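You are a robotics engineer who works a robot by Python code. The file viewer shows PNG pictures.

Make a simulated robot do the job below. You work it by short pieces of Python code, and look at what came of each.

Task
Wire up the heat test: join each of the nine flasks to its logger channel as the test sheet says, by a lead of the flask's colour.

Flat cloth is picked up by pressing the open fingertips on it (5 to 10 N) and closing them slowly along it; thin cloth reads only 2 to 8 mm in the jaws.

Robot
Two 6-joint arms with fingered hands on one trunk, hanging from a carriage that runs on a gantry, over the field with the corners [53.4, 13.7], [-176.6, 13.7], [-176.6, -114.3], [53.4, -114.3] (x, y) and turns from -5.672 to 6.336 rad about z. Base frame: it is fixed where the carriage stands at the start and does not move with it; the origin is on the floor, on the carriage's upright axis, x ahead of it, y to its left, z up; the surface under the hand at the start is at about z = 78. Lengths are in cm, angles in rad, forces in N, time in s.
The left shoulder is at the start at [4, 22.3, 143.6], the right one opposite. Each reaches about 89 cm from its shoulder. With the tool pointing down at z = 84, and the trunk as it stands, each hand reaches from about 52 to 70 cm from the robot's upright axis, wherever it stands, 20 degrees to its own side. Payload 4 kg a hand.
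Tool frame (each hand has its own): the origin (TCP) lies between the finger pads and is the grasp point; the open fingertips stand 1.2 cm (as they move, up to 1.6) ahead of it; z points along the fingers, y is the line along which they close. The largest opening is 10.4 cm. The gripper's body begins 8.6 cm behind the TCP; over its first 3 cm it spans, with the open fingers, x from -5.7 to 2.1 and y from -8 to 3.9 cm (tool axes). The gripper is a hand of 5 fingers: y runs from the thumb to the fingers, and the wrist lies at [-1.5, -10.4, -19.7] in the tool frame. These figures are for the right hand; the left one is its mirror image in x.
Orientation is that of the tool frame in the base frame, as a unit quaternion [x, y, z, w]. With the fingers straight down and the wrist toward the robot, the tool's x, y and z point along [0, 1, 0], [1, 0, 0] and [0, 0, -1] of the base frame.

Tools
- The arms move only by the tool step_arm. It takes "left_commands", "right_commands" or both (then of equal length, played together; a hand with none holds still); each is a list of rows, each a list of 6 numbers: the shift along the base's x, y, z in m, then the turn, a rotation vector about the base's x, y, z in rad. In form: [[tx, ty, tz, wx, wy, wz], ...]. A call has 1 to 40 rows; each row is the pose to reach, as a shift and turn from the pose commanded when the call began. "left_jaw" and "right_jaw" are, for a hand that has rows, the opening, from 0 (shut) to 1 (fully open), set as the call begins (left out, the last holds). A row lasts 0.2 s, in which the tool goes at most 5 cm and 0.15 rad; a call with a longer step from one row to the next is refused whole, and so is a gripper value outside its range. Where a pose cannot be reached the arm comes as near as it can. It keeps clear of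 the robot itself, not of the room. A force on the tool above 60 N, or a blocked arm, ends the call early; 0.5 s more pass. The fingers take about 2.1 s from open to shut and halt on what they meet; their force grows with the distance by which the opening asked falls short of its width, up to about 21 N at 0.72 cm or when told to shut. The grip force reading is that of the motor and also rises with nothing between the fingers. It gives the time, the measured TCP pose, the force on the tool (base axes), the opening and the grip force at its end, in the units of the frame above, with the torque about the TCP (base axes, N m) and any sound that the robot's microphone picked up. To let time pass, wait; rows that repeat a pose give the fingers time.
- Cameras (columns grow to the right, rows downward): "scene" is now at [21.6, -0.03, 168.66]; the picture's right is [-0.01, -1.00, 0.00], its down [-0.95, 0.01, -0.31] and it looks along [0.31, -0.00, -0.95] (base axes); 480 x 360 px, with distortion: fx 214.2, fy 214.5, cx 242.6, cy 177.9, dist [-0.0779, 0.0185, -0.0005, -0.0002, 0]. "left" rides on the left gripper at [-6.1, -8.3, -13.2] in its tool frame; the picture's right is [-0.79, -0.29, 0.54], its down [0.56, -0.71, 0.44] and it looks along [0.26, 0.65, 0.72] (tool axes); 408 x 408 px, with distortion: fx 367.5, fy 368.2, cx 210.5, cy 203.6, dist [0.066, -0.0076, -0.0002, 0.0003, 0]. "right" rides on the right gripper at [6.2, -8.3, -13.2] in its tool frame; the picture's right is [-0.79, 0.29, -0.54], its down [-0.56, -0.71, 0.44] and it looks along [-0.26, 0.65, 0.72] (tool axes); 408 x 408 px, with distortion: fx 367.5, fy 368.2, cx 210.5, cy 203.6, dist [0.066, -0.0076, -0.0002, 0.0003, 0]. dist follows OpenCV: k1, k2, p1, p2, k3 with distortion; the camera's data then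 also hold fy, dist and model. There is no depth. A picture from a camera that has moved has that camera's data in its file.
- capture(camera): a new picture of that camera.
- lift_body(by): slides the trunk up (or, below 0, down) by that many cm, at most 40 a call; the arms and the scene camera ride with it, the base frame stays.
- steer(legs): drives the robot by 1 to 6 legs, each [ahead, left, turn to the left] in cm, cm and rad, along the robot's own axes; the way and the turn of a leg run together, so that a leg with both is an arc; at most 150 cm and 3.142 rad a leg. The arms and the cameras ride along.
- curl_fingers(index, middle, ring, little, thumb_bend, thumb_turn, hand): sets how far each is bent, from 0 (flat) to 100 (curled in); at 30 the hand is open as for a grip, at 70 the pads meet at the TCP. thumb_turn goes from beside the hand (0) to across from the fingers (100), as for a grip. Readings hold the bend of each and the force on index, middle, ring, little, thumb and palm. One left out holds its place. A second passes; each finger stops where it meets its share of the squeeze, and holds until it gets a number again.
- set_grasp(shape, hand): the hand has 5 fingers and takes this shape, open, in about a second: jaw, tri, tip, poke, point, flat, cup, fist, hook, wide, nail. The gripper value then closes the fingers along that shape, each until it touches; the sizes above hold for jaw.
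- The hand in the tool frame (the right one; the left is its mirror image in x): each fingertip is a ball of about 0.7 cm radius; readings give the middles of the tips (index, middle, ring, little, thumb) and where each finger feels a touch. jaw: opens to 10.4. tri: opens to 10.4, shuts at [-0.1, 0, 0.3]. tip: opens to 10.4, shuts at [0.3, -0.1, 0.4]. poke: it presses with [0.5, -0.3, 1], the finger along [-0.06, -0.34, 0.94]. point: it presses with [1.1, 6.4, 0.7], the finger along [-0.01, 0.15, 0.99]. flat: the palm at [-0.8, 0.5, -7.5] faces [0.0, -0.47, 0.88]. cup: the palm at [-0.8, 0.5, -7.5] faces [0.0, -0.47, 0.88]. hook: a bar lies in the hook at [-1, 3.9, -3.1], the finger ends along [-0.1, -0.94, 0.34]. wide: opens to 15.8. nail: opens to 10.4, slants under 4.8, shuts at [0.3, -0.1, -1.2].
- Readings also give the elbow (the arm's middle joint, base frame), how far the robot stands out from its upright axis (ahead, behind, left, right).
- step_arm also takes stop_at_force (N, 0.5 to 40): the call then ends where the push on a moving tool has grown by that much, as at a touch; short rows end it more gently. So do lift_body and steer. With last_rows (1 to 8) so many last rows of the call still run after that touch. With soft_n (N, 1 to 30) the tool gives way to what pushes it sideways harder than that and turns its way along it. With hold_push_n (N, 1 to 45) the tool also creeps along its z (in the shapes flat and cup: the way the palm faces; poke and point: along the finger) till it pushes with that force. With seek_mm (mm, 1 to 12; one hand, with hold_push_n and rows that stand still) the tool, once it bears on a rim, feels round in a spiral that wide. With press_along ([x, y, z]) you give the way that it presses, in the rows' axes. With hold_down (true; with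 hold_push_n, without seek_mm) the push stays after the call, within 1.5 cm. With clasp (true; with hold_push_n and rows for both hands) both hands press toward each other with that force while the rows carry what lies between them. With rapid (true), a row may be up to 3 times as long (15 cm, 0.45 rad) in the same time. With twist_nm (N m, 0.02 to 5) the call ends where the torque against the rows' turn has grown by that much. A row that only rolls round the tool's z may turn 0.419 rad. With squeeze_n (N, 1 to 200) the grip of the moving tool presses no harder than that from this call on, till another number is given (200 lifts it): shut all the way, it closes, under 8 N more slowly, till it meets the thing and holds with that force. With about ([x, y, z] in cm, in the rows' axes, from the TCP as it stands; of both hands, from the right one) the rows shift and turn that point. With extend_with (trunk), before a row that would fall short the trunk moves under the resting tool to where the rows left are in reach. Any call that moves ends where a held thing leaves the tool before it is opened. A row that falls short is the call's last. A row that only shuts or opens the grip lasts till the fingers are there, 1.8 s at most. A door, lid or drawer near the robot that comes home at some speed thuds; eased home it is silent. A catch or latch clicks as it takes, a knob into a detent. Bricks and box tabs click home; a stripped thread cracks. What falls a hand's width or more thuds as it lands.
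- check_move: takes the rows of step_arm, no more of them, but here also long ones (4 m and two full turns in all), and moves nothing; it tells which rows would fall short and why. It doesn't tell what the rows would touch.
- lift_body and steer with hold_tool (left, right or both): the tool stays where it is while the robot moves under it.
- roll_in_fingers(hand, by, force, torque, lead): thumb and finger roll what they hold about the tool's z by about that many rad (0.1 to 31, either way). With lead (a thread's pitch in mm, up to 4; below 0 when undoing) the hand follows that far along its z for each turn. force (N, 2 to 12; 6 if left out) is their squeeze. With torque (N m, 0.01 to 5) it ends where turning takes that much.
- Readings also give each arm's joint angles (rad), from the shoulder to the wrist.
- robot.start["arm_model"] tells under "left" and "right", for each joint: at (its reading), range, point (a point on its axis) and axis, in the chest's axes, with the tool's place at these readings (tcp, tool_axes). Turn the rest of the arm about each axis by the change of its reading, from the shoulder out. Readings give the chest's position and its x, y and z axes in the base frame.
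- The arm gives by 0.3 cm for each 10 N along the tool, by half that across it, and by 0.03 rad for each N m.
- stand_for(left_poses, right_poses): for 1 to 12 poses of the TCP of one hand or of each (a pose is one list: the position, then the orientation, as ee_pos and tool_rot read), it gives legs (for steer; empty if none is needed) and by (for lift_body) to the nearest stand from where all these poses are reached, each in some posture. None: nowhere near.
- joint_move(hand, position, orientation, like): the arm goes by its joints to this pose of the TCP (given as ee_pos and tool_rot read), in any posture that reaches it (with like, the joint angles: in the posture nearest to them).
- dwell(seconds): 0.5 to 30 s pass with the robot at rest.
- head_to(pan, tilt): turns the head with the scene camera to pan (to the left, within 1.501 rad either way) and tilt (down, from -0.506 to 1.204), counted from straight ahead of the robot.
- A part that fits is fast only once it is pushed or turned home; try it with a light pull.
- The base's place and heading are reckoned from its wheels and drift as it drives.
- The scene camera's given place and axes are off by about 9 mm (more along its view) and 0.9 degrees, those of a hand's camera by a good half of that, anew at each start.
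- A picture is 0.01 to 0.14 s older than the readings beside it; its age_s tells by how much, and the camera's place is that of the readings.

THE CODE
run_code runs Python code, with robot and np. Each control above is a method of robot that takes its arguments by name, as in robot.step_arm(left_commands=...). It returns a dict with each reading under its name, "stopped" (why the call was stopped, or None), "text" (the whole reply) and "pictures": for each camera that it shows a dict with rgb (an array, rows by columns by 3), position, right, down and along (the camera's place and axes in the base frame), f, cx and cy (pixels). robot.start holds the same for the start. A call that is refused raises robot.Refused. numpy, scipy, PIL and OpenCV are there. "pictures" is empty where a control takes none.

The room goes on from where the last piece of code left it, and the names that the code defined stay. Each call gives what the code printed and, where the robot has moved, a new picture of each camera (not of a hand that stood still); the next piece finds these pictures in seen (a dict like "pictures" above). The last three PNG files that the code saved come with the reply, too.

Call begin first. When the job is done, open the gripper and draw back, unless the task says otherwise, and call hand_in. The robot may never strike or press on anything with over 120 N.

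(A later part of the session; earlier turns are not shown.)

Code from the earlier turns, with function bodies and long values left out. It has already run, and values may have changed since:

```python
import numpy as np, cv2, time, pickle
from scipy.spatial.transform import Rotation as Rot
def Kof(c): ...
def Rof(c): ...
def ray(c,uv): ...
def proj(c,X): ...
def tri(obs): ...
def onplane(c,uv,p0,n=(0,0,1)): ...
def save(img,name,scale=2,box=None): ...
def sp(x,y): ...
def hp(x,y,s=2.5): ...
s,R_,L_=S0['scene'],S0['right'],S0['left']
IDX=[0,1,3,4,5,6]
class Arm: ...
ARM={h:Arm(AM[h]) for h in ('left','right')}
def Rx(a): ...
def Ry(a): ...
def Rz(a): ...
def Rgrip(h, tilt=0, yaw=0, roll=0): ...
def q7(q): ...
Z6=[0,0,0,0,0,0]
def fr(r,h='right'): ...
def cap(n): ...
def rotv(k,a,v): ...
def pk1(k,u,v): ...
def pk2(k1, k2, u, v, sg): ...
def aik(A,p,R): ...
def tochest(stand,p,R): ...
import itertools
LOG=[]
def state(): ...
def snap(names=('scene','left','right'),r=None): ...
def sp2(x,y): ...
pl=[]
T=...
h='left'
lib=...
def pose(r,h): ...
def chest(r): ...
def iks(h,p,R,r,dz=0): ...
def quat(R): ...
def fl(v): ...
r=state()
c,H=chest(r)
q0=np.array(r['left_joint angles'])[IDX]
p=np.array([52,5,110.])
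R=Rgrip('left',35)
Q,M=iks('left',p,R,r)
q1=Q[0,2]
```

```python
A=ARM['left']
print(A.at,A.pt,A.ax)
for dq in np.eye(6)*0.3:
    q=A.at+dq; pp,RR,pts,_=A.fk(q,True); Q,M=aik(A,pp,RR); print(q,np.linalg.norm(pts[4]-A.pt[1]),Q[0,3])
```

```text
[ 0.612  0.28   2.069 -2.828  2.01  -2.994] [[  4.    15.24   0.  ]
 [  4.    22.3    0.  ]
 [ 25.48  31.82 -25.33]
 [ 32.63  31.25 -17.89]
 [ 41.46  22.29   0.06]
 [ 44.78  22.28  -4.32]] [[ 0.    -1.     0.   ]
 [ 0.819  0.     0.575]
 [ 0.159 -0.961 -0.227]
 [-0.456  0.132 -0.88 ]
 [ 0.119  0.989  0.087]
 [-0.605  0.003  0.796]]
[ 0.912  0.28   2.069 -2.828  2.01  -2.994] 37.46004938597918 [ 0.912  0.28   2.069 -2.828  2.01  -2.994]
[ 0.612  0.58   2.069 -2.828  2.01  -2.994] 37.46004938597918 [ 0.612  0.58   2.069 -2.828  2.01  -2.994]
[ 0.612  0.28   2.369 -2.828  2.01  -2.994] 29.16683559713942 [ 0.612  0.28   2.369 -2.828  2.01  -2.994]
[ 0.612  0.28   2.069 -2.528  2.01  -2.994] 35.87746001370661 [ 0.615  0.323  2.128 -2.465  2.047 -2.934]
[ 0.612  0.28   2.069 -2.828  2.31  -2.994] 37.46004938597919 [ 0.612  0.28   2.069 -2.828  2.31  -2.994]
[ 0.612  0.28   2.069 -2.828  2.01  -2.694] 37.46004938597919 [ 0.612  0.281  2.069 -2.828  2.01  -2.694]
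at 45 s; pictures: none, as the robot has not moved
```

```python
lib=r'''
def bfk(A,Q):
    N=len(Q);R=np.tile(np.eye(3),(N,1,1));t=np.zeros((N,3));pts=np.zeros((N,6,3));axs=np.zeros((N,6,3))
    for i in range(6):
        pts[:,i]=R@A.pt[i]+t;axs[:,i]=R@A.ax[i]
        d=(Q[:,i]-A.at[i])[:,None,None]; Ri=np.eye(3)+np.sin(d)*A.K[i]+(1-np.cos(d))*A.K2[i]
        t=t+np.einsum('nij,nj->ni',R,A.pt[i]-Ri@A.pt[i]); R=R@Ri
    return R@A.tcp+t,R@A.R0,pts,axs
def bik(A,p,R,Q0,n=14):
    p=np.atleast_2d(p);N=len(p);R=np.broadcast_to(R,(N,3,3));Q=np.array(np.broadcast_to(Q0,(N,6)),float)
    for it in range(n+1):
        pp,RR,pts,axs=bfk(A,Q)
        e=np.hstack([p-pp,20*Rot.from_matrix(R@RR.transpose(0,2,1)).as_rotvec()])
        if it==n or np.abs(e).max()<2e-3: break
        Jt=np.concatenate([np.cross(axs,pp[:,None]-pts),20*axs],2)
        dq=np.linalg.solve(Jt@Jt.transpose(0,2,1)+0.3*np.eye(6),(Jt@e[...,None]))[...,0]
        dq*=np.minimum(1,0.5/np.abs(dq).max(1))[:,None]; Q+=dq
    mid=A.rng.mean(1); Q=(Q-mid+np.pi)%(2*np.pi)-np.pi+mid
    M=np.minimum(Q-A.rng[:,0],A.rng[:,1]-Q).min(-1); M[np.linalg.norm(e,axis=1)>0.1]=-9
    return Q,M
def iks(h,p,R,r,q0=None,dz=0,n=25):
    c,H=chest(r)
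    if q0 is None: q0=np.array(r[h+'_joint angles'])[IDX]
    return bik(ARM[h],(np.atleast_2d(p)-c-[0,0,dz])@H,H.T@R,q0,n)
def iksall(h,p,R,r,dz=0,N=40):
    A=ARM[h];Q0=np.random.RandomState(0).uniform(A.rng[:,0],A.rng[:,1],(N,6))
    Q,M=iks(h,np.tile(p,(N,1)),R,r,Q0,dz,40);out=[]
    for i in np.argsort(-M):
        if M[i]>-0.6 and not any(np.abs(Q[i]-o[0]).max()<0.1 for o in out): out.append((Q[i],round(float(M[i]),2)))
    return out
'''
open('lib4.py','w').write(lib); exec(lib)
for p in ([55,-10,79],[65,-8,84],[75,-8,102]):
    for dz in (0,-12): print(p,dz,iksall('left',np.array(p,float),Rgrip('left',30),r,dz))
T2=[T[i] for i in (0,4,8,11,13,16,17,18,19,20)]; T3=[T[i] for i in (21,22,23,24,25,26)]
t0=time.time()
for br,q0 in (('A',[0,0.7,1.7,0.2,-1.3,2.0]),('B',[0,0.7,1.7,-2.9,1.3,-1.1])):
  for tilt in (25,40):
    res=[]
    XY=list(itertools.product(np.arange(-20,31,6),np.arange(-62,-10,6))); Zs=np.arange(-35,10,8)+143.55
    G=np.array([(x,y,z) for x,y in XY for z in Zs])
    TT=T2+T3
    pts=np.array([t[0] for t in TT],float); Rs=np.array([Rgrip('left',tilt,t[1])@Rz(-6) for t in TT])
    for hd in np.arange(-0.75,0.3,0.25):
        H=Rot.from_euler('z',hd).as_matrix()
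        pp=((pts[None]-G[:,None])@H).reshape(-1,3)
        Q,M=bik(ARM['left'],pp,np.tile(H.T@Rs,(len(G),1,1)),q0,10)
        M=M.reshape(len(XY),len(Zs),len(TT))
        sc=lambda M:(M>0.05).sum(-1)+np.clip(M,-0.5,1).min(-1)*0.5
        a=sc(M[...,:10]);b=sc(M[...,10:]);i=(a.max(1)+b.max(1)).argmax()
        res.append((round(float(a[i].max()+b[i].max()),2),round(float(hd),2),np.array(XY[i]).tolist(),float(Zs[a[i].argmax()]),float(Zs[b[i].argmax()]),np.round(M[i,a[i].argmax(),:10],2).tolist(),np.round(M[i,b[i].argmax(),10:],2).tolist()))
    res.sort(reverse=True)
    for x in res[:2]: print(br,tilt,x)
print(time.time()-t0)
```

```text
[55, -10, 79] 0 [(array([-0.048,  0.139,  1.4  ,  2.452,  1.222, -0.837]), 0.41), (array([-0.023, -0.038,  1.066, -0.984, -1.056,  2.599]), 0.36)]
[55, -10, 79] -12 [(array([-0.114, -0.071,  1.577, -0.879, -1.313,  2.237]), 0.33), (array([-0.13 ,  0.216,  1.862,  2.57 ,  1.542, -1.049]), 0.29), (array([-1.62 ,  2.963,  1.909,  0.875, -1.01 , -1.956]), -0.47), (array([-1.643,  3.145,  1.535, -1.855,  0.817,  0.814]), -0.58)]
[65, -8, 84] 0 [(array([ 0.197,  0.053,  0.978, -0.835, -1.1  ,  2.446]), 0.45), (array([ 0.174,  0.244,  1.274,  2.58 ,  1.258, -0.95 ]), 0.28)]
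[65, -8, 84] -12 [(array([ 0.146,  0.059,  1.453, -0.728, -1.404,  2.133]), 0.46), (array([ 0.131,  0.342,  1.693,  2.707,  1.592, -1.128]), 0.16), (array([-1.472,  2.853,  1.779,  0.961, -0.892, -2.27 ]), -0.32), (array([-1.499,  2.983,  1.383, -1.726,  0.745,  0.405]), -0.42)]
[75, -8, 102] 0 [(array([ 0.458,  0.117,  1.198, -0.669, -1.421,  2.065]), 0.52), (array([ 0.441,  0.356,  1.431,  2.719,  1.576, -1.237]), 0.14), (array([-1.385,  2.863,  1.554,  1.237, -0.771, -2.658]), -0.3), (array([-1.421,  2.897,  1.118, -1.432,  0.729, -0.105]), -0.33)]
[75, -8, 102] -12 [(array([ 0.563,  0.136,  1.431, -0.648, -1.677,  1.846]), 0.33), (array([ 0.549,  0.424,  1.646,  2.762,  1.849, -1.401]), 0.1), (array([-1.061,  2.823,  1.776,  1.315, -0.84 , -2.814]), -0.26), (array([-1.096,  2.851,  1.347, -1.426,  0.807, -0.213]), -0.29)]
A 25 (14.8, -0.5, [4, -32], 132.55, 140.55, [0.7, 0.09, 0.49, 0.34, 0.18, 0.17, 0.54, 0.33, 0.32, 0.22], [0.8, 0.28, 0.19, -9.0, 0.09, 0.09])
A 25 (13.72, -0.75, [4, -26], 140.55, 148.55, [0.41, -0.05, 0.28, 0.17, 0.3, 0.2, 0.22, 0.39, 0.06, 0.31], [0.22, 0.31, 0.26, -9.0, 0.21, 0.17])
A 40 (13.97, -0.5, [4, -32], 132.55, 148.55, [0.34, -0.1, 0.34, 0.26, 0.22, 0.15, 0.28, 0.29, 0.1, 0.18], [0.5, 0.53, 0.05, 0.03, 0.08, 0.44])
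A 40 (13.74, -0.25, [4, -44], 132.55, 140.55, [-9.0, 0.17, 0.54, 0.36, 0.34, 0.14, 0.63, 0.3, 0.46, 0.23], [0.23, 0.68, 0.09, 0.88, -0.02, 0.53])
B 25 (11.82, -0.25, [4, -38], 124.55000000000001, 140.55, [0.09, 0.21, -0.14, 0.11, 0.16, 0.13, -0.11, 0.19, 0.11, 0.12], [-0.23, 0.07, 0.17, 0.11, 0.05, -0.16])
B 25 (10.66, -0.5, [10, -32], 132.55, 148.55, [0.35, -0.04, -0.19, 0.12, 0.35, 0.23, 0.08, 0.14, 0.19, 0.09], [0.31, -0.16, 0.27, -9.0, 0.15, -0.18])
B 40 (12.7, -0.5, [4, -26], 124.55000000000001, 140.55, [0.14, -0.1, 0.07, 0.21, 0.3, 0.13, -0.09, 0.26, 0.05, 0.16], [0.18, 0.08, 0.2, -9.0, 0.07, 0.06])
B 40 (12.5, -0.75, [10, -14], 148.55, 148.55, [0.09, 0.32, 0.48, 0.3, 0.19, -9.0, 0.14, 0.33, 0.19, 0.22], [0.16, 0.15, -9.0, -9.0, 0.15, 0.2])
17.177610874176025
at 45 s; pictures: none, as the robot has not moved
```

```python
r=robot.steer(legs=[[0,0,-0.09]]);print(r['stopped'],r['robot x, y, heading'],r['chest position'],r['left_ee_pos'])
c,H=chest(r)
qA=[0.15,0.1,1.3,-0.7,-1.3,2.2]
for dz in (-12,-4,4):
    Q,M=iks('left',np.array([t[0] for t in T],float),np.array([Rgrip('left',30,t[1])@Rz(-6) for t in T]),r,qA,dz); print(dz,np.round(M,2))
q0=np.array(r['left_joint angles'])[IDX]
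p=np.array([60,-5,112.]);R=Rgrip('left',35)
Q,M=iks('left',p,R,r,qA);q1=Q[0];print(q1,M)
for t in np.linspace(0,1,11):
    pp,RR,pts,_=ARM['left'].fk(q0+(q1-q0)*t,True); print(round(t,1),c+H@pp,c+H@pts[4],c+H@pts[2])
```

```text
None [3.45, -32.16, -0.429] [3.89, -31.98, 143.6] [59.63, -34.43, 124.08]
-12 [ 0.74  0.75  0.65  0.65  0.17  0.28  0.56  0.63  0.58  0.5   0.44  0.25  0.24  0.12  0.14  0.16  0.1   0.59  0.24  0.46  0.13  0.67  0.2   0.09 -9.   -0.02
 -0.01]
-4 [-9.   -9.    0.7   0.67  0.26  0.31  0.49  0.51  0.47  0.43  0.44  0.28  0.3   0.2   0.19 -9.    0.02  0.57  0.27  0.49  0.17  0.82  0.38  0.11 -9.    0.
  0.22]
4 [-9.   -9.   -9.    0.21  0.16  0.19  0.3   0.3   0.23  0.16  0.4   0.02  0.34  0.27 -0.11 -9.   -9.    0.44  0.16  0.42  0.22  0.82  0.57 -9.    0.57  0.04
  0.44]
[-0.024  0.314  2.117 -0.548 -1.855  2.02 ] [0.152]
0.0 [ 59.781 -34.467 124.002] [ 50.854 -28.727 143.689] [ 40.205 -13.492 118.285]
0.1 [ 59.691 -42.245 128.172] [ 49.709 -27.898 142.125] [ 38.728 -12.7   116.996]
0.2 [ 57.686 -46.739 135.906] [ 48.734 -26.816 140.708] [ 37.181 -11.876 115.817]
0.3 [ 56.066 -45.638 144.892] [ 47.972 -25.533 139.38 ] [ 35.57  -11.024 114.754]
0.4 [ 56.797 -39.206 151.659] [ 47.446 -24.103 138.073] [ 33.903 -10.146 113.809]
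0.5 [ 60.065 -29.979 153.411] [ 47.152 -22.585 136.716] [ 32.186  -9.246 112.987]
0.6 [ 64.296 -21.039 149.493] [ 47.06  -21.034 135.243] [ 30.427  -8.327 112.291]
0.7 [ 67.432 -14.277 141.364] [ 47.121 -19.502 133.595] [ 28.633  -7.393 111.723]
0.8 [ 68.087  -9.891 131.262] [ 47.263 -18.034 131.732] [ 26.811  -6.447 111.286]
0.9 [ 65.679  -7.08  121.014] [ 47.403 -16.67  129.63 ] [ 24.97   -5.491 110.98 ]
1.0 [ 60.  -5. 112.] [ 47.451 -15.438 127.291] [ 23.118  -4.531 110.807]
at 46 s; pictures: scene, right, left
```

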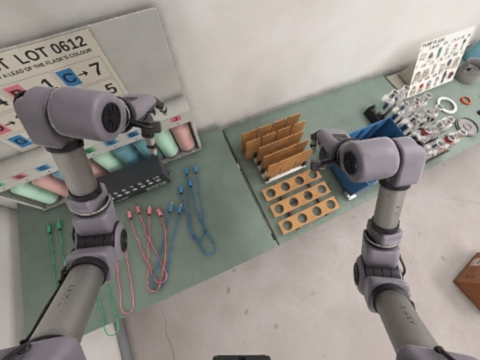

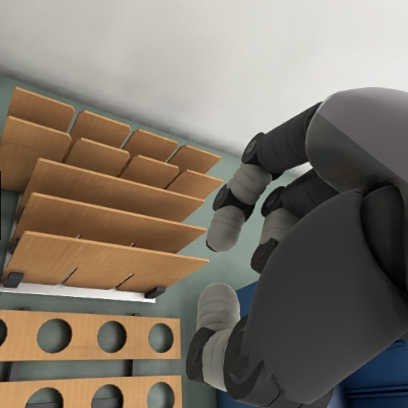

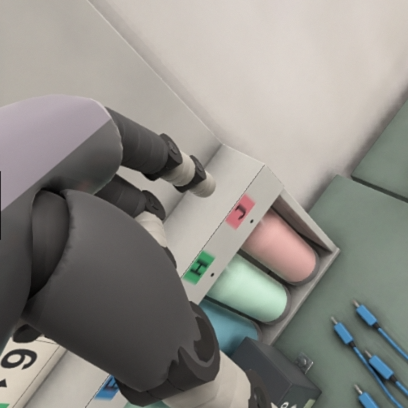

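```python
try:
    r=robot.joint_move(hand='left',position=fl(p),orientation=quat(R),like=q7(q1))
    print(r['text'])
except robot.Refused as e: print('refused',e)
```

```text
time_s: 52.9
left_ee_pos: [60.11, -4.95, 112.04]
left_tool_rot: [0.0, 0.954, -0.002, 0.301]
left_force: [0.6, 0.1, 0.2]
left_ft_torque: [0.02, 0.01, 0.01]
left_width: 9.9
left_finger_force: 0.1
left_shape: tip
left_bend: [32.0, 93.0, 95.0, 96.0, 30.0, 98.0]
left_finger forces: [0.0, 0.1, 0.0, 0.0, 0.0, 0.1]
left_fingertips: [[-1.12, 5.66, 0.36], [0.92, -0.33, -4.68], [2.66, -0.7, -5.55], [4.21, -0.99, -6.17], [0.03, -5.97, 0.26]]
left_joint angles: [-0.026, 0.319, 0.0, 2.121, -0.539, -1.855, 2.025]
left_elbow: [23.34, -4.46, 110.71]
right_ee_pos: [39.91, -71.45, 115.76]
right_tool_rot: [0.84, 0.543, 0.002, 0.0]
right_force: [-0.1, -0.8, 0.7]
right_ft_torque: [0.01, 0.02, 0.03]
right_width: 1.6
right_finger_force: 0.0
right_shape: nail
right_bend: [73.0, 93.0, 95.0, 96.0, 50.0, 100.0]
right_finger forces: [0.1, 0.0, 0.0, 0.1, 0.0, 0.0]
right_fingertips: [[0.82, 1.39, -1.16], [-1.0, -0.38, -4.73], [-2.62, -0.74, -5.53], [-4.21, -0.97, -6.15], [-0.01, -1.7, -1.2]]
right_joint angles: [0.354, 0.323, 0.0, 2.14, -2.822, 1.819, -2.964]
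right_elbow: [6.88, -69.53, 114.34]
trunk travel left (down, up): [-60.9, 19.1]
robot x, y, heading: [3.45, -32.16, -0.429]
stands out: [54.8, 9.4, 54.4, 39.6]
chest position: [3.89, -32.0, 143.58]
chest axes: [[0.9117, -0.4108, 0.0001], [0.4108, 0.9117, 0.0001], [-0.0001, 0.0, 1.0]]
head pan, tilt: [-0.002, 1.201]
at 53 s; pictures: scene, left
```

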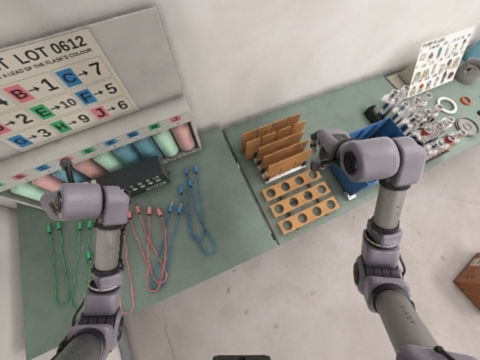

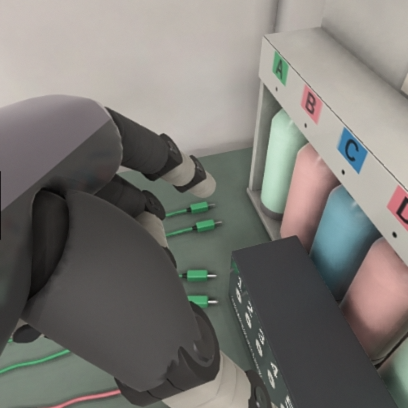

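```python
lib=r'''
BOXES={'table':([22,-62,0],[95,46,78]),'logger':([67,-26.9,70],[76.5,11.3,88]),'rack':([77,-44.8,70],[87,29.6,106]),'board':([84.5,-45,70],[95,30,140]),'wallL':([-200,46,0],[200,60,300]),'wallB':([90,-300,0],[120,60,300]),'table2':([22,-250,0],[95,-62,100])}
def bdist(P,b):
    lo,hi=np.array(b[0],float),np.array(b[1],float)
    d=np.maximum(lo-P,P-hi); return np.linalg.norm(np.maximum(d,0),axis=-1)+np.minimum(d.max(-1),0)
HS=np.array([[0.35,0,0.3,0.7],[1.0,3,-4,1.2],[0,-3.5,-5,1.5],[-3.5,3,-5,2],[-3,1,-9,3.5],[-0.5,1,-9,2.8],[-1.5,-4,-13,4],[6.2,-8.3,-13.2,2.8],[-1.5,-10.4,-19.7,5.5]])
def spheres(h,Q,c,H):
    p,R,pts,axs=bfk(ARM[h],np.atleast_2d(Q)); hs=HS[:,:3]*([1,1,1] if h=='right' else [-1,1,1])
    P=p[:,None]+np.einsum('nij,kj->nki',R,hs)
    w2=pts[:,3]+axs[:,3]*((pts[:,4]-pts[:,3])*axs[:,3]).sum(-1)[:,None]
    arm=np.stack([w2,(2*w2+pts[:,2])/3,(w2+2*pts[:,2])/3,pts[:,2],(pts[:,2]+pts[:,1])/2],1)
    P=np.concatenate([P,arm],1)@H.T+c
    return P,np.r_[HS[:,3],5.5,4.5,5.5,6.5,5]
def clear(h,Q,c,H,skip=0):
    P,rad=spheres(h,Q,c,H)
    return np.min([(bdist(P,b)-rad)[:,skip:].min(1) for b in BOXES.values()],0)
CAMT={}
for h in ('left','right'):
    p_,R_0=pose(robot.start,h); cc=robot.start['pictures'][h]
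    CAMT[h]=(R_0.T@(cc['position']-p_),R_0.T@Rof(cc))
def lookpose(h,C,X,roll,px):
    cc=robot.start['pictures'][h]; v=np.array([(px[0]-cc['cx'])/cc['f'],(px[1]-cc['cy'])/cc['f'],1]);v/=np.linalg.norm(v)
    d=np.array(X,float)-C; d/=np.linalg.norm(d)
    rt=np.cross(d,[0,0,1]);rt/=np.linalg.norm(rt); B=np.array([rt,np.cross(d,rt),d]).T
    ax=np.cross(v,[0,0,1]); Rv=Rot.from_rotvec(ax/np.linalg.norm(ax)*np.arccos(v[2])).as_matrix()
    Rc=B@Rz(roll)@Rv; Rt=Rc@CAMT[h][1].T
    return np.array(C,float)-Rt@CAMT[h][0],Rt
ST={'r':None}
def upd(r): ST['r']=r; return r
def state(): return upd(robot.dwell(seconds=0.5))
def path(p0,R0,wps,step=3.0,rstep=0.1):
    P=[];Rs=[]
    for p1,R1 in wps:
        p1=np.array(p1,float); rv=Rot.from_matrix(R1@R0.T).as_rotvec()
        n=max(1,int(np.ceil(max(np.linalg.norm(p1-p0)/step,np.linalg.norm(rv)/rstep))))
        for i in range(1,n+1):
            P.append(p0+(p1-p0)*i/n);Rs.append(Rot.from_rotvec(rv*i/n).as_matrix()@R0)
        p0,R0=p1,R1
    return np.array(P),np.array(Rs)
def chk(h,P,Rs,r=None,dz=0,q=None):
    r=r or ST['r']; c,H=chest(r); c=c+[0,0,dz]
    if q is None: q=np.array(r[h+'_joint angles'])[IDX]
    Qs=[];Ms=[]
    for p,R in zip(P,Rs):
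        Q,M=bik(ARM[h],(p-c)@H,H.T@R,q,10); q=Q[0];Qs.append(q);Ms.append(M[0])
    Qs=np.array(Qs); cl=clear(h,Qs,c,H,1)
    o='right' if h=='left' else 'left'
    Po,ro=spheres(o,np.array(r[o+'_joint angles'])[IDX],c,H); Ph,rh=spheres(h,Qs,c,H)
    do=(np.linalg.norm(Ph[:,:,None]-Po[0][None,None],axis=-1)-rh[:,None]-ro[None]).min((1,2))
    return Qs,np.array(Ms),cl,do
def rows_of(p0,R0,P,Rs): return [fl(np.r_[(p-p0)/100,Rot.from_matrix(R@R0.T).as_rotvec()]) for p,R in zip(P,Rs)]
def move(h,wps,step=3.0,rstep=0.1,jaw=None,force=False,mincl=0.3,**kw):
    if isinstance(wps,tuple): wps=[wps]
    p0,R0=pose(ST['r'],h); P,Rs=path(p0,R0,wps,step,rstep)
    Qs,Ms,cl,do=chk(h,P,Rs)
    if not force and (Ms.min()<0.0 or cl.min()<mincl or do.min()<0.5):
        raise RuntimeError(f'path check: margin {np.round(Ms,2)} clear {np.round(cl,1)} other {np.round(do,1)}')
    for i in range(0,len(P),40):
        a={h+'_commands':rows_of(p0,R0,P[i:i+40],Rs[i:i+40])}
        if jaw is not None: a[h+'_jaw']=float(jaw)
        r=upd(robot.step_arm(**a,**kw))
        if r['stopped']: print('STOPPED',r['stopped']); return r
        p0,R0=P[min(i+39,len(P)-1)],Rs[min(i+39,len(P)-1)]
    pe,Re=pose(r,h); e=np.linalg.norm(pe-P[-1])
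    if e>0.6 and not kw: print('off by',pe-P[-1])
    return r
def lift_to(z):
    r=ST['r']; dz=z-r['chest position'][2]
    if abs(dz)>0.3: r=upd(robot.lift_body(by=float(dz)))
    return r
'''
open('lib5.py','w').write(lib); exec(lib)
r=state(); c,H=chest(r)
print(CAMT)
def search_obs(X,dz,dists=(26,32),azs=(-100,-115,-130),els=(10,20,30,40),px=(110,150),top=8):
    L=[]
    for d in dists:
      for az in azs:
        for el in els:
            C=np.array(X)+d*Rz(az)@Ry(-el)@[1,0,0]
            for roll in range(-180,180,20): L.append(((d,az,el,roll),)+lookpose('right',C,X,roll,px))
    Pp=np.array([l[1] for l in L]);Rs=np.array([l[2] for l in L]);out=[]
    for q0 in ([0.3,0.3,1.5,0.3,-1,0],[0.3,0.3,1.5,-2.5,1,-2.5],[0.3,0.3,1.5,0,1,0],[0.3,0.3,1.5,1.5,1,0],[0.3,0.3,1.5,-1.5,1,0]):
        Q,M=iks('right',Pp,Rs,ST['r'],q0,dz); cl=clear('right',Q,c+[0,0,dz],H)
        for i in np.where((M>0.1)&(cl>4))[0]: out.append((round(min(M[i],cl[i]/20),2),L[i][0],np.round(Q[i],2).tolist(),np.round(Pp[i],1).tolist(),round(cl[i],1)))
    out.sort(reverse=True); seen_=set();n=0
    for o in out:
        k=(o[1],round(o[2][3]))
        if k in seen_: continue
        seen_.add(k);print(o);n+=1
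        if n>=top: break
search_obs((60,-8,88),-12,top=20)
```

```text
{'left': (array([ -6.258,  -8.165, -13.056]), array([[-0.789,  0.558,  0.256],
       [-0.29 , -0.706,  0.646],
       [ 0.542,  0.435,  0.719]])), 'right': (array([  6.189,  -8.271, -13.283]), array([[-0.788, -0.559, -0.258],
       [ 0.288, -0.706,  0.648],
       [-0.544,  0.436,  0.717]]))}
at 53 s; pictures: scene
```

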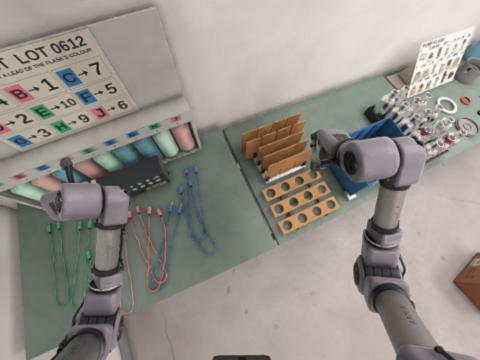

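```python
search_obs((60,-8,88),-12,dists=(30,38,46),azs=(-110,-125,-140,-155),els=(15,30,45),top=25)
print()
search_obs((50,-18,95),-12,dists=(24,30),azs=(-90,-110,-125,-140,-155),els=(0,15,30,45),top=15)
```

```text
at 53 s; pictures: none, as the robot has not moved
```

```python
q=np.array(r['right_joint angles'])[IDX]
P_,rad=spheres('right',q,c,H);print(P_[0],clear('right',q,c,H))
X=(60,-8,88);C=np.array(X)+35*Rz(-125)@Ry(-30)@[1,0,0];print(C)
for roll in range(-180,180,45):
    p,R=lookpose('right',C,X,roll,(110,150)); print(roll,p,np.linalg.det(R),iksall('right',p,R,r,-12))
```

```text
[[ 40.079 -71.046 115.474]
 [ 43.075 -71.684 119.779]
 [ 36.735 -69.928 120.768]
 [ 41.226 -75.787 120.777]
 [ 39.601 -74.509 124.774]
 [ 40.627 -72.23  124.775]
 [ 35.65  -71.089 128.767]
 [ 34.889 -62.302 128.963]
 [ 29.803 -68.461 135.456]
 [ 28.038 -74.414 136.146]
 [ 20.952 -72.857 128.773]
 [ 13.866 -71.301 121.4  ]
 [  6.78  -69.744 114.027]
 [  2.573 -61.859 128.804]] [14.198]
[ 42.614 -32.829 105.5  ]
-180 [ 48.315 -17.231 102.789] 1.0 []
-135 [ 53.02  -19.694 103.968] 1.0000000000000004 []
-90 [ 56.067 -23.513 101.577] 1.0 [(array([-0.021, -0.99 ,  1.547, -3.093,  1.311,  0.689]), -0.59)]
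-45 [ 55.672 -26.451  97.017] 1.0000000000000002 [(array([ 0.198, -0.737,  1.392, -2.906,  1.305,  1.626]), -0.34)]
0 [ 52.066 -26.786  92.958] 1.0000000000000002 [(array([ 0.173, -0.621,  1.346, -2.79 ,  1.3  ,  2.355]), -0.22), (array([ 0.166, -0.912,  1.434,  0.05 , -1.372, -0.722]), -0.51)]
45 [ 47.362 -24.324  91.779] 1.0000000000000002 [(array([ 0.004, -0.62 ,  1.422, -2.754,  1.322,  3.017]), -0.22), (array([-0.004, -0.927,  1.522,  0.072, -1.407, -0.079]), -0.53)]
90 [ 44.315 -20.505  94.17 ] 1.0000000000000002 [(array([-0.244, -0.754,  1.572, -2.817,  1.354, -2.649]), -0.35)]
135 [ 44.71  -17.567  98.73 ] 1.0000000000000002 []
at 53 s; pictures: none, as the robot has not moved
```

```python
def search_obs2(X,dz,px=(110,150),top=12,zs=(92,100,108,116)):
    L=[]
    for cx_ in range(30,62,6):
      for cy_ in range(-62,-30,5):
        for cz in zs:
            C=np.array([cx_,cy_,cz],float)
            for roll in range(-60,121,30): L.append(((cx_,cy_,cz,roll),)+lookpose('right',C,X,roll,px))
    Pp=np.array([l[1] for l in L]);Rs=np.array([l[2] for l in L]);out=[]
    for q0 in ([0.2,-0.2,1.5,0.1,-1.3,0],[0.2,-0.2,1.5,-2.7,1.3,2.5]):
        Q,M=iks('right',Pp,Rs,ST['r'],q0,dz,15); cl=clear('right',Q,c+[0,0,dz],H)
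        for i in np.where((M>0.04)&(cl>3))[0]: out.append((round(float(np.linalg.norm(np.array(L[i][0][:3])-X)),1),L[i][0],round(float(M[i]),2),np.round(Q[i],2).tolist(),np.round(Pp[i],1).tolist(),round(float(cl[i]),1)))
    out.sort()
    for o in out[:top]: print(o)
    return out
o=search_obs2((62,-8,86),-12,top=25)
print([x for x in o if x[3][3]>-1.5][:8])
```

```text
(39.3, (48, -42, 100, 30), 0.05, [0.49, -0.35, 0.69, -2.24, 1.24, 2.48], [53.3, -31.5, 88.0], 3.1)
(41.9, (42, -42, 100, 30), 0.04, [0.2, -0.36, 1.12, -2.28, 1.27, 2.6], [48.8, -32.1, 88.3], 3.0)
(45.5, (54, -47, 108, -30), 0.04, [1.0, -0.36, 0.33, -2.3, 1.32, 1.55], [62.8, -36.6, 98.2], 3.8)
(48.7, (30, -42, 100, 30), 0.04, [-0.23, -0.36, 1.61, -2.23, 1.24, 2.62], [39.3, -33.4, 88.9], 3.8)
(49.2, (60, -47, 116, 90), 0.09, [0.81, -0.31, 0.77, -2.45, 1.77, -2.6], [54.8, -37.2, 103.3], 3.8)
(49.2, (60, -47, 116, 120), 0.04, [0.67, -0.36, 1.05, -2.45, 1.89, -1.97], [53.5, -35.1, 106.0], 5.6)
(49.8, (54, -52, 108, -60), 0.07, [0.9, -0.33, 0.63, -2.26, 1.49, 1.13], [63.5, -39.4, 102.0], 5.0)
(49.8, (54, -47, 116, 0), 0.06, [0.96, -0.34, 0.62, -2.47, 1.55, 2.24], [60.0, -39.3, 102.3], 8.3)
(49.8, (54, -47, 116, 30), 0.09, [0.82, -0.31, 0.79, -2.48, 1.64, 2.76], [56.4, -39.4, 101.2], 5.2)
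(49.8, (54, -47, 116, 90), 0.06, [0.52, -0.34, 1.25, -2.49, 1.86, -2.41], [50.4, -36.4, 103.4], 3.7)
(51.1, (48, -52, 108, -60), 0.07, [0.63, -0.33, 1.12, -2.33, 1.58, 1.33], [59.0, -40.7, 102.2], 4.9)
(51.2, (48, -47, 116, 0), 0.05, [0.66, -0.35, 1.17, -2.54, 1.7, 2.43], [55.1, -39.9, 102.5], 6.0)
(51.2, (48, -47, 116, 30), 0.08, [0.55, -0.32, 1.26, -2.52, 1.75, 2.92], [51.6, -39.6, 101.3], 4.4)
(51.2, (48, -47, 116, 60), 0.07, [0.42, -0.33, 1.42, -2.5, 1.82, -2.84], [48.3, -38.0, 101.8], 3.4)
(52.4, (30, -47, 100, 90), 0.09, [-0.37, -0.31, 1.67, -2.09, 1.34, -2.74], [34.2, -32.9, 91.8], 4.0)
(53.1, (42, -52, 108, -60), 0.07, [0.43, -0.33, 1.46, -2.35, 1.62, 1.45], [54.3, -42.0, 102.5], 4.2)
(53.1, (42, -47, 116, 0), 0.05, [0.44, -0.35, 1.53, -2.56, 1.76, 2.55], [50.1, -40.6, 102.7], 5.5)
(53.1, (42, -47, 116, 60), 0.06, [0.21, -0.34, 1.72, -2.51, 1.83, -2.76], [43.6, -37.8, 102.0], 3.2)
(53.3, (60, -52, 116, 120), 0.1, [0.71, -0.26, 1.0, -2.32, 1.9, -2.0], [53.5, -39.6, 106.7], 4.0)
(53.9, (54, -52, 116, -60), 0.05, [0.97, -0.36, 0.78, -2.4, 1.63, 1.31], [63.3, -40.3, 108.2], 10.9)
(53.9, (54, -52, 116, -30), 0.1, [1.03, -0.3, 0.58, -2.37, 1.57, 1.71], [62.4, -42.2, 105.2], 9.5)
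(53.9, (54, -52, 116, 0), 0.14, [1.0, -0.26, 0.54, -2.37, 1.58, 2.16], [59.9, -43.4, 102.8], 7.4)
(53.9, (54, -52, 116, 30), 0.17, [0.87, -0.23, 0.7, -2.37, 1.67, 2.68], [56.4, -43.6, 101.6], 4.5)
(54.3, (54, -57, 108, -60), 0.16, [0.94, -0.25, 0.56, -2.16, 1.54, 1.07], [63.3, -44.0, 102.6], 4.5)
(54.3, (54, -57, 108, -30), 0.08, [1.03, -0.32, 0.62, 0.93, -1.59, -1.38], [62.5, -45.4, 99.3], 6.6)
[(54.3, (54, -57, 108, -30), 0.08, [1.03, -0.32, 0.62, 0.93, -1.59, -1.38], [62.5, -45.4, 99.3], 6.6), (55.5, (48, -57, 108, -30), 0.06, [0.69, -0.34, 1.25, 0.85, -1.74, -1.14], [57.8, -46.4, 99.4], 6.0), (57.3, (42, -57, 108, -30), 0.05, [0.49, -0.35, 1.61, 0.83, -1.8, -1.03], [53.0, -47.4, 99.6], 6.0), (57.5, (60, -57, 116, 90), 0.04, [0.86, -0.29, 0.99, 0.89, -1.97, 0.76], [54.8, -46.0, 104.4], 4.2), (58.0, (54, -57, 116, 0), 0.08, [1.01, -0.33, 0.82, 0.81, -1.75, -0.74], [59.9, -47.7, 103.3], 9.9), (58.0, (54, -57, 116, 30), 0.1, [0.89, -0.3, 0.96, 0.82, -1.84, -0.23], [56.4, -47.9, 102.1], 6.1), (58.0, (54, -57, 116, 60), 0.06, [0.74, -0.29, 1.21, 0.85, -1.95, 0.35], [52.8, -47.0, 102.5], 4.0), (58.9, (54, -62, 108, -60), 0.13, [0.95, -0.27, 0.9, 1.02, -1.72, -1.77], [63.1, -48.7, 103.1], 5.1)]
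at 53 s; pictures: none, as the robot has not moved
```

```python
for x in [x for x in o if x[3][3]<-1.5 and x[3][5]<0 and x[4][1]<-43 and x[2]>0.1][:12]: print(x)
print()
for x in [x for x in o if x[3][3]<-1.5 and x[3][5]>0 and x[4][1]<-46 and x[2]>0.1 and x[4][0]<56][:12]: print(x)
```

```text
(69.6, (30, -62, 116, 120), 0.36, [-0.1, 0.22, 2.15, -1.78, 1.6, -1.49], [30.8, -46.9, 108.6], 3.5)

(63.3, (48, -62, 116, 0), 0.26, [0.82, -0.08, 0.9, -2.17, 1.75, 2.25], [54.8, -52.7, 103.8], 3.8)
at 53 s; pictures: none, as the robot has not moved
```

```python
r=upd(robot.set_grasp(shape='fist',hand='right'))
p,R=lookpose('right',np.array([48,-62,116.]),(62,-8,86),0,(110,150))
OBS_FAR=(p.copy(),R.copy())
q1=np.array([0.82,-0.08,0.9,-2.17,1.75,2.25]); q0=np.array(r['right_joint angles'])[IDX]
Qs=np.array([q0+(q1-q0)*t for t in np.linspace(0,1,15)]); print(clear('right',Qs,c,H))
r=upd(robot.joint_move(hand='right',position=fl(p+[0,0,12]),orientation=quat(R),like=q7(q1)))
print(r['stopped'],r['right_ee_pos'],r['right_joint angles'])
r=upd(robot.head_to(pan=0.65,tilt=1.05))
```

```text
[14.198 13.354 12.628 12.037 11.597 11.322 11.22  11.296 11.546 11.962 11.977 11.784 12.719 14.876 15.897]
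None [54.89, -52.56, 115.91] [0.817, -0.08, 0.0, 0.902, -2.171, 1.749, 2.246]
at 62 s; pictures: scene, right
```

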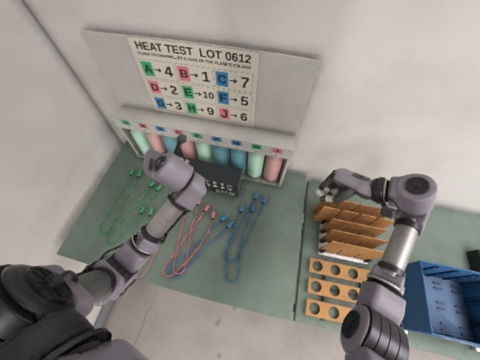

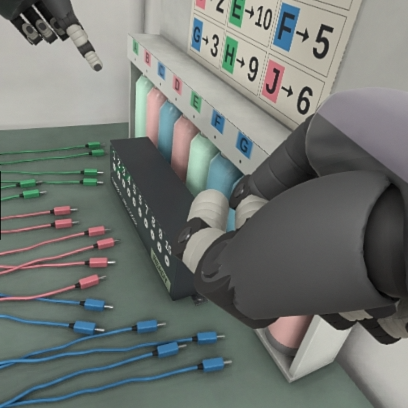

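```python
r=lift_to(134)
print(r['left_ee_pos'],r['right_ee_pos'],r['chest position'])
r=upd(robot.step_arm(left_commands=[Z6]*3,left_jaw=0.25))
cands=[((55,-12,92),50,-15,0),((56,0,92),50,-15,0),((55,10,92),55,-25,0),((60,8,88),35,0,0),((60,-10,88),35,0,0),((58,-24,88),35,0,0),((52,-20,90),55,-10,0),((62,-22,104),50,-10,0),((64,-5,104),55,-15,0),((62,12,104),55,-25,0),((68,15,105),35,0,0),((68,-10,105),35,0,0),((68,-28,105),35,0,0)]
for p,t,y,ro in cands:
    Q,M=iks('left',np.array(p,float),Rgrip('left',t,y,ro),r,qA); c,H=chest(r); print(p,t,y,np.round(Q[0],2),np.round(M,2),clear('left',Q,c,H))
```

```text
[59.98, -5.12, 102.53] [54.84, -52.62, 106.35] [3.88, -32.11, 134.07]
(55, -12, 92) 50 -15 [-0.4   0.02  1.98 -0.92 -1.05  2.31] [0.42] [11.558]
(56, 0, 92) 50 -15 [-0.62  0.56  1.99 -0.63 -1.09  2.7 ] [0.3] [10.62]
(55, 10, 92) 55 -25 [-1.38  1.48  1.79 -0.76 -1.11 -2.3 ] [-0.23] [11.604]
(60, 8, 88) 35 0 [-0.39  0.66  1.78 -0.26 -1.36  2.54] [0.46] [5.841]
(60, -10, 88) 35 0 [-0.08  0.06  1.72 -0.78 -1.45  2.24] [0.46] [5.841]
(58, -24, 88) 35 0 [ 0.03 -0.31  1.55 -1.15 -1.41  2.28] [0.1] [7.841]
(52, -20, 90) 55 -10 [-0.39 -0.29  1.81 -1.37 -0.92  2.58] [0.11] [10.001]
(62, -22, 104) 50 -10 [ 0.06 -0.3   1.96 -1.1  -1.3   1.94] [0.11] [13.852]
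(64, -5, 104) 55 -15 [-0.28  0.55  2.14 -0.48 -1.35  2.38] [0.37] [11.869]
(62, 12, 104) 55 -25 [-1.08  1.35  2.04 -1.06 -0.82 -2.27] [-9.] [14.698]
(68, 15, 105) 35 0 [-0.41  1.38  1.99  0.51 -1.48  2.72] [-9.] [8.078]
(68, -10, 105) 35 0 [ 0.29  0.18  1.83 -0.67 -1.81  1.9 ] [0.2] [7.841]
(68, -28, 105) 35 0 [ 0.48 -0.28  1.5  -1.12 -1.69  1.99] [0.12] [7.841]
at 66 s; pictures: scene, right, left
```

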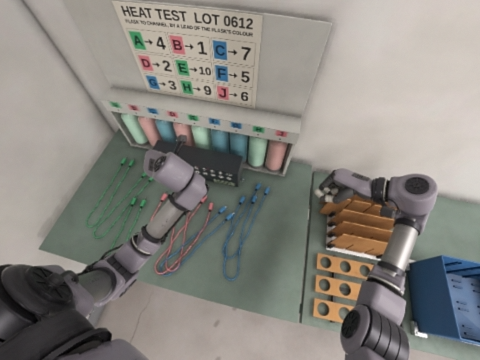

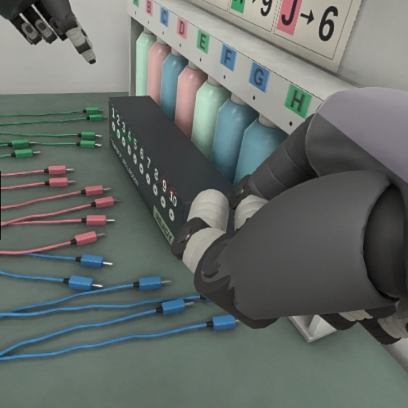

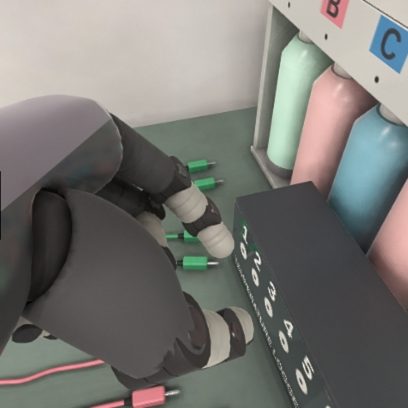

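```python
CAL=[]
def snap(names=('left',)):
    r=state()
    d={n:cap(n) for n in names}
    d['st']={k:v for k,v in r.items() if k not in('pictures','text')}
    LOG.append(d); return d
cands=[((64,-5,104),55,-15,0),((66,8,104),45,-5,0),((68,-10,105),35,0,0),((62,-22,104),50,-10,0),((68,-28,105),35,0,0),((52,-20,90),55,-10,0),((58,-24,88),35,0,0),((55,-12,92),50,-15,0),((60,-10,88),35,0,0),((56,0,92),50,-15,0),((60,8,88),35,0,0),((56,-5,88),45,0,0)]
for p,t,y,ro in cands:
    try:
        move('left',(p,Rgrip('left',t,y,ro)))
        d=snap(('left','right'));CAL.append(d)
        pe,Re=pose(d['st'],'left'); cc=d['left']
        print(p,pe-p,Re.T@(cc['position']-pe),np.degrees(Rot.from_matrix(Re.T@Rof(cc)@CAMT['left'][1].T).as_rotvec()),d['st']['chest position'])
    except Exception as e: print(p,e)
def sheet(ims,n=4): 
    ims=[i['rgb'] if isinstance(i,dict) else i for i in ims]
    while len(ims)%n: ims.append(np.zeros_like(ims[0]))
    return np.vstack([np.hstack(ims[i:i+n]) for i in range(0,len(ims),n)])
save(sheet([d['left'] for d in CAL]),'a.png',1)
```

```text
(64, -5, 104) [ 0.08  0.09 -0.02] [ -6.053  -8.223 -13.113] [-0.106 -0.027 -0.045] [3.87, -32.12, 134.06]
(66, 8, 104) path check: margin [ 0.38  0.39  0.25 -9.   -9.  ] clear [13.3 12.9 12.5 12.  12.2] other [35.7 37.9 40.5 42.7 43.4]
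(68, -10, 105) [-0.03 -0.07 -0.03] [ -6.116  -8.246 -13.116] [ 0.107  0.16  -0.07 ] [3.86, -32.11, 134.06]
off by [1.18 2.42 0.15]
(62, -22, 104) [1.11 2.47 0.24] [ -6.219  -8.428 -13.049] [-0.141 -0.079 -0.006] [3.87, -32.11, 134.06]
off by [-4.89  8.47 -0.76]
(68, -28, 105) [-4.88  8.48 -0.76] [ -6.22   -8.438 -13.048] [-0.15  -0.079 -0.01 ] [3.87, -32.11, 134.06]
off by [11.21  0.3  14.13]
(52, -20, 90) [11.21  0.31 14.13] [ -6.025  -8.302 -13.126] [-0.322  0.007  0.103] [3.87, -32.11, 134.06]
off by [ 5.21  4.31 16.13]
(58, -24, 88) [ 5.21  4.31 16.13] [ -6.025  -8.302 -13.126] [-0.319  0.007  0.098] [3.87, -32.11, 134.06]
(55, -12, 92) [-0.02  0.01  0.27] [ -6.11   -8.288 -13.104] [-0.055  0.047  0.036] [3.87, -32.11, 134.06]
(60, -10, 88) [0.05 0.02 0.02] [ -6.038  -8.27  -13.127] [ 0.008 -0.025 -0.132] [3.86, -32.11, 134.06]
(56, 0, 92) [-0.08  0.02 -0.11] [ -5.953  -8.204 -12.978] [-0.183  0.037 -0.038] [3.87, -32.11, 134.06]
(60, 8, 88) [ 0.06 -0.15 -0.05] [ -5.959  -8.2   -13.131] [0.003 0.07  0.021] [3.86, -32.11, 134.06]
(56, -5, 88) [-0.12  0.26  0.01] [ -6.148  -8.32  -12.963] [-0.08   0.14  -0.074] [3.87, -32.1, 134.06]
at 84 s; pictures: scene, left, a.png
```

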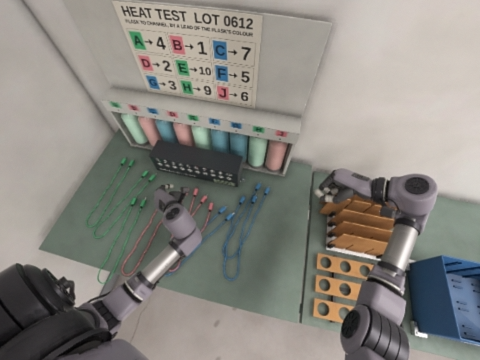

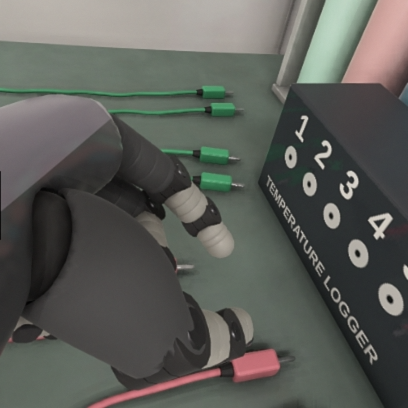

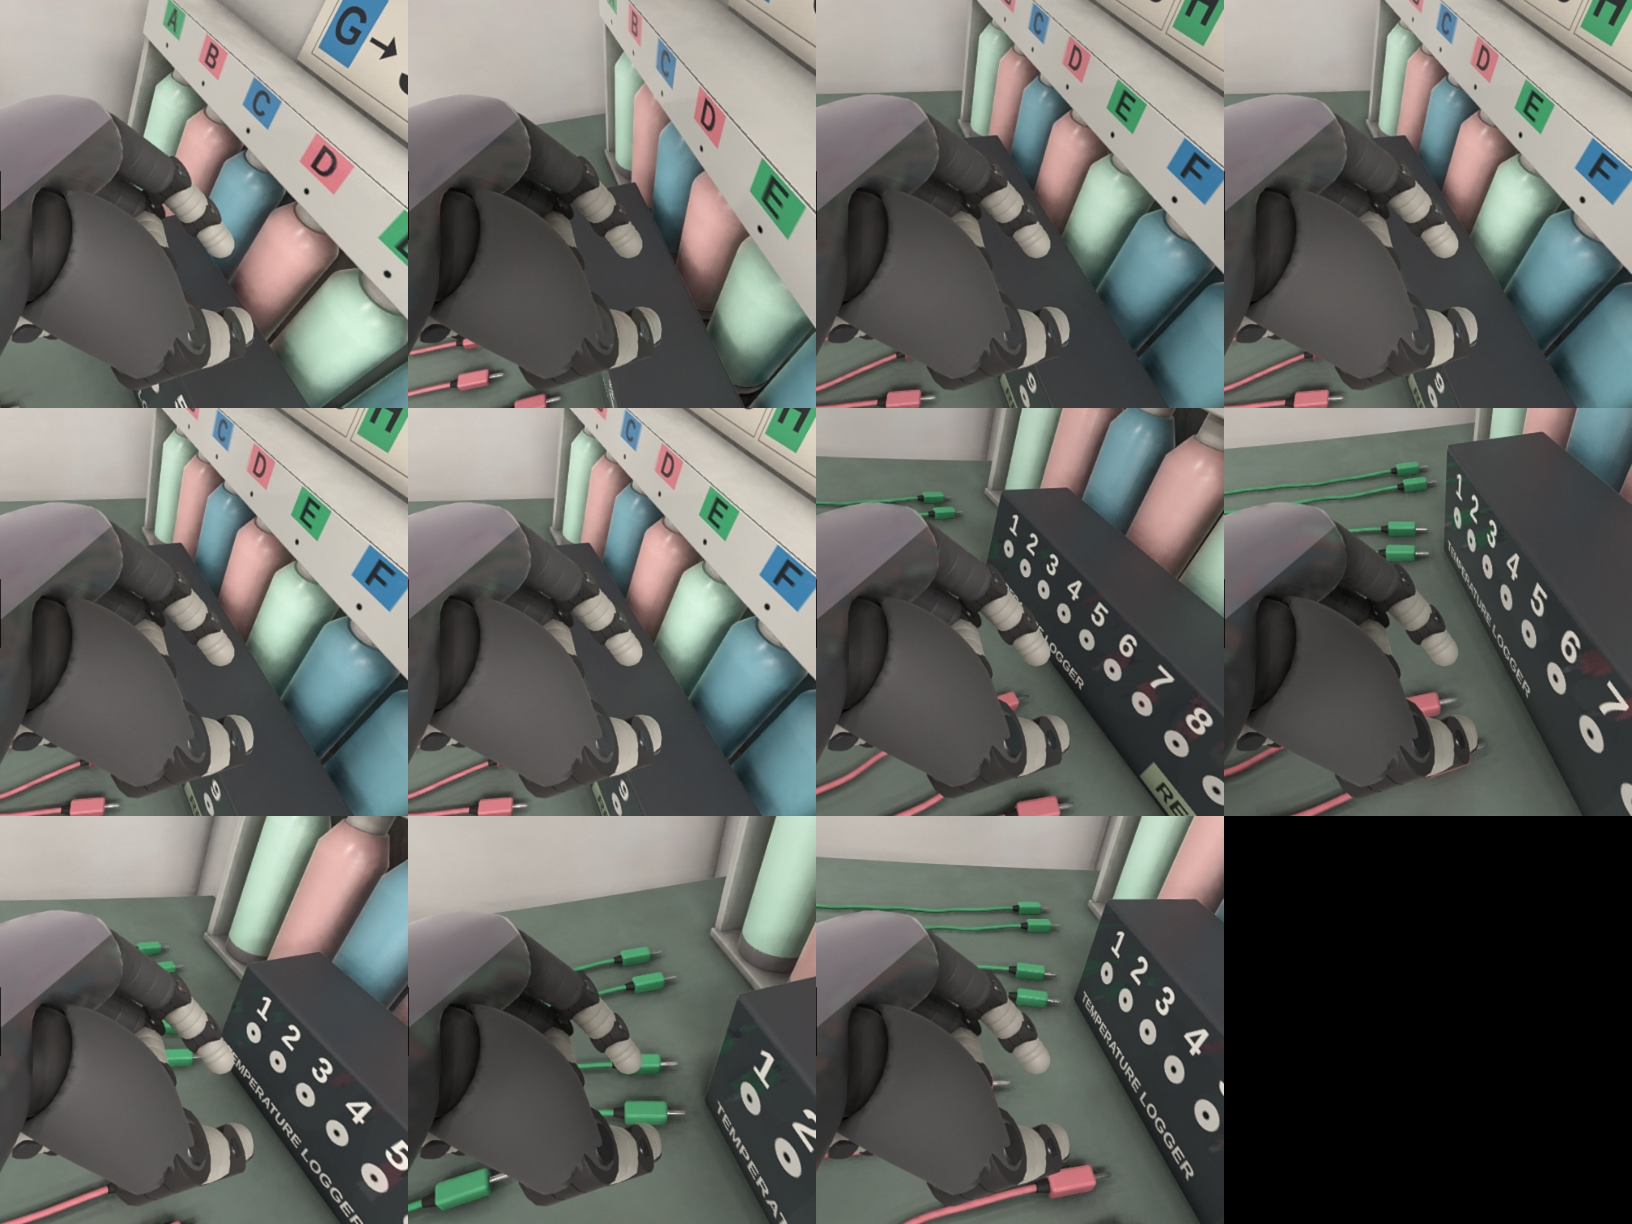

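```python
for d in CAL: print(d['st']['left_ee_pos'],d['st']['left_joint angles'],d['st']['left_elbow'])
r=state();p0,R0=pose(r,'left')
for tgt in ((58,-24,88),(62,-22,104),(56,-16,80)):
    P_,Rs=path(p0,R0,[(tgt,Rgrip('left',35))])
    k=robot.check_move(left_commands=rows_of(p0,R0,P_,Rs)); print(k)
```

```text
[64.08, -4.91, 103.98] [-0.267, 0.532, 0.0, 2.133, -0.485, -1.353, 2.361] [19.31, 4.72, 104.72]
[67.97, -10.07, 104.97] [0.291, 0.18, 0.0, 1.838, -0.668, -1.803, 1.901] [30.65, -12.78, 102.44]
[63.11, -19.53, 104.24] [0.117, -0.199, 0.0, 1.953, -1.011, -1.429, 1.909] [20.15, -22.61, 101.04]
[63.12, -19.52, 104.24] [0.117, -0.199, 0.0, 1.953, -1.011, -1.431, 1.909] [20.15, -22.61, 101.04]
[63.21, -19.69, 104.13] [0.115, -0.199, 0.0, 1.951, -1.011, -1.428, 1.913] [20.15, -22.61, 101.04]
[63.21, -19.69, 104.13] [0.115, -0.199, 0.0, 1.951, -1.011, -1.428, 1.913] [20.15, -22.61, 101.04]
[54.98, -11.99, 92.27] [-0.401, 0.012, 0.0, 1.984, -0.925, -1.051, 2.306] [7.16, -8.43, 101.24]
[60.05, -9.98, 88.02] [-0.086, 0.065, 0.0, 1.721, -0.773, -1.44, 2.243] [17.92, -11.32, 99.47]
[55.92, 0.02, 91.89] [-0.616, 0.541, 0.0, 1.986, -0.637, -1.096, 2.69] [10.73, 8.72, 108.21]
[60.06, 7.85, 87.95] [-0.394, 0.658, 0.0, 1.789, -0.258, -1.354, 2.536] [18.46, 9.03, 107.72]
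[55.88, -4.74, 88.01] [-0.33, 0.159, 0.0, 1.834, -0.813, -1.293, 2.491] [11.59, -5.1, 100.79]
{'stopped': None, 'text': "left hand would fall short: row 6, 7 (row 6: the arm would meet the robot's body; short by 2.7 cm and 0.017 rad; another posture of the arm reaches the last pose; with extend_with the robot looks for a place from which the rows are in reach)\nleft fingertips at the last pose, as now bent (base frame): [[58.8, -22.1, 88.0], [54.5, -24.5, 91.2], [52.7, -24.8, 91.0], [51.0, -25.1, 90.6], [58.1, -26.1, 87.7]]", 'left hand would fall short': "row 6, 7 (row 6: the arm would meet the robot's body; short by 2.7 cm and 0.017 rad; another posture of the arm reaches the last pose; with extend_with the robot looks for a place from which the rows are in reach)", 'left fingertips at the last pose, as now bent (base frame)': [[58.8, -22.1, 88.0], [54.5, -24.5, 91.2], [52.7, -24.8, 91.0], [51.0, -25.1, 90.6], [58.1, -26.1, 87.7]], 'pictures': {}}
{'stopped': None, 'text': "left hand would fall short: row 8, 9 (row 8: the arm would meet the robot's body; short by 2.4 cm and 0.017 rad; another posture of the arm reaches the last pose; with extend_with the robot looks for a place from which the rows are in reach)\nleft fingertips at the last pose, as now bent (base frame): [[62.8, -20.1, 104.0], [58.5, -22.5, 107.2], [56.7, -22.8, 107.0], [55.0, -23.1, 106.6], [62.1, -24.1, 103.7]]", 'left hand would fall short': "row 8, 9 (row 8: the arm would meet the robot's body; short by 2.4 cm and 0.017 rad; another posture of the arm reaches the last pose; with extend_with the robot looks for a place from which the rows are in reach)", 'left fingertips at the last pose, as now bent (base frame)': [[62.8, -20.1, 104.0], [58.5, -22.5, 107.2], [56.7, -22.8, 107.0], [55.0, -23.1, 106.6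], [62.1, -24.1, 103.7]], 'pictures': {}}
{'stopped': None, 'text': 'every row is in reach\nleft fingertips at the last pose, as now bent (base frame): [[56.8, -14.1, 80.0], [52.5, -16.5, 83.2], [50.7, -16.8, 83.0], [49.0, -17.1, 82.6], [56.1, -18.1, 79.7]]', 'every row is in reach': '', 'left fingertips at the last pose, as now bent (base frame)': [[56.8, -14.1, 80.0], [52.5, -16.5, 83.2], [50.7, -16.8, 83.0], [49.0, -17.1, 82.6], [56.1, -18.1, 79.7]], 'pictures': {}}
at 85 s; pictures: scene
```

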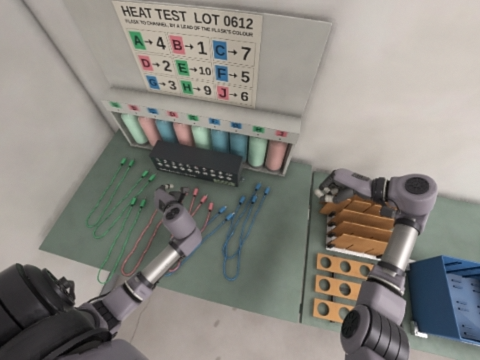

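```python
ARM['left'].rng[1,0]=-0.19; ARM['right'].rng[1,0]=-0.19
lib=r'''
def rect(c,O,U,V,nu,nv,res):
    """image of the plane patch centred on O; columns along U, rows along V"""
    u=(np.arange(nu)-(nu-1)/2)*res; v=(np.arange(nv)-(nv-1)/2)*res
    X=np.array(O,float)+u[None,:,None]*np.array(U,float)+v[:,None,None]*np.array(V,float)
    uv=fproj(c,X.reshape(-1,3)).reshape(nv,nu,2).astype(np.float32)
    return cv2.remap(c['rgb'],uv[...,0],uv[...,1],cv2.INTER_CUBIC)
def fproj(c,X):
    Y=(np.atleast_2d(X)-c['position'])@Rof(c); z=np.maximum(Y[:,2],1e-3); x=Y[:,0]/z;y=Y[:,1]/z
    k1,k2,p1,p2,_=c['dist'];r2=np.minimum(x*x+y*y,3);f=1+k1*r2+k2*r2*r2
    return np.stack([c['f']*(x*f+2*p1*x*y+p2*(r2+2*x*x))+c['cx'],c['fy']*(y*f+p1*(r2+2*y*y)+2*p2*x*y)+c['cy']],1)
'''
open('lib6.py','w').write(lib); exec(lib)
ims=[rect(CAL[i]['left'],(67,-8,83.5),(0,-1,0),(0,0,-1),1000,250,0.04) for i in (6,7,8,10)]+[rect(CAL[i]['left'],(77,0,103),(0,-1,0),(0,0,-1),1000,200,0.04) for i in (0,1,2)]
save(np.vstack(ims),'a.png',1)
```

```text
at 85 s; pictures: a.png
```

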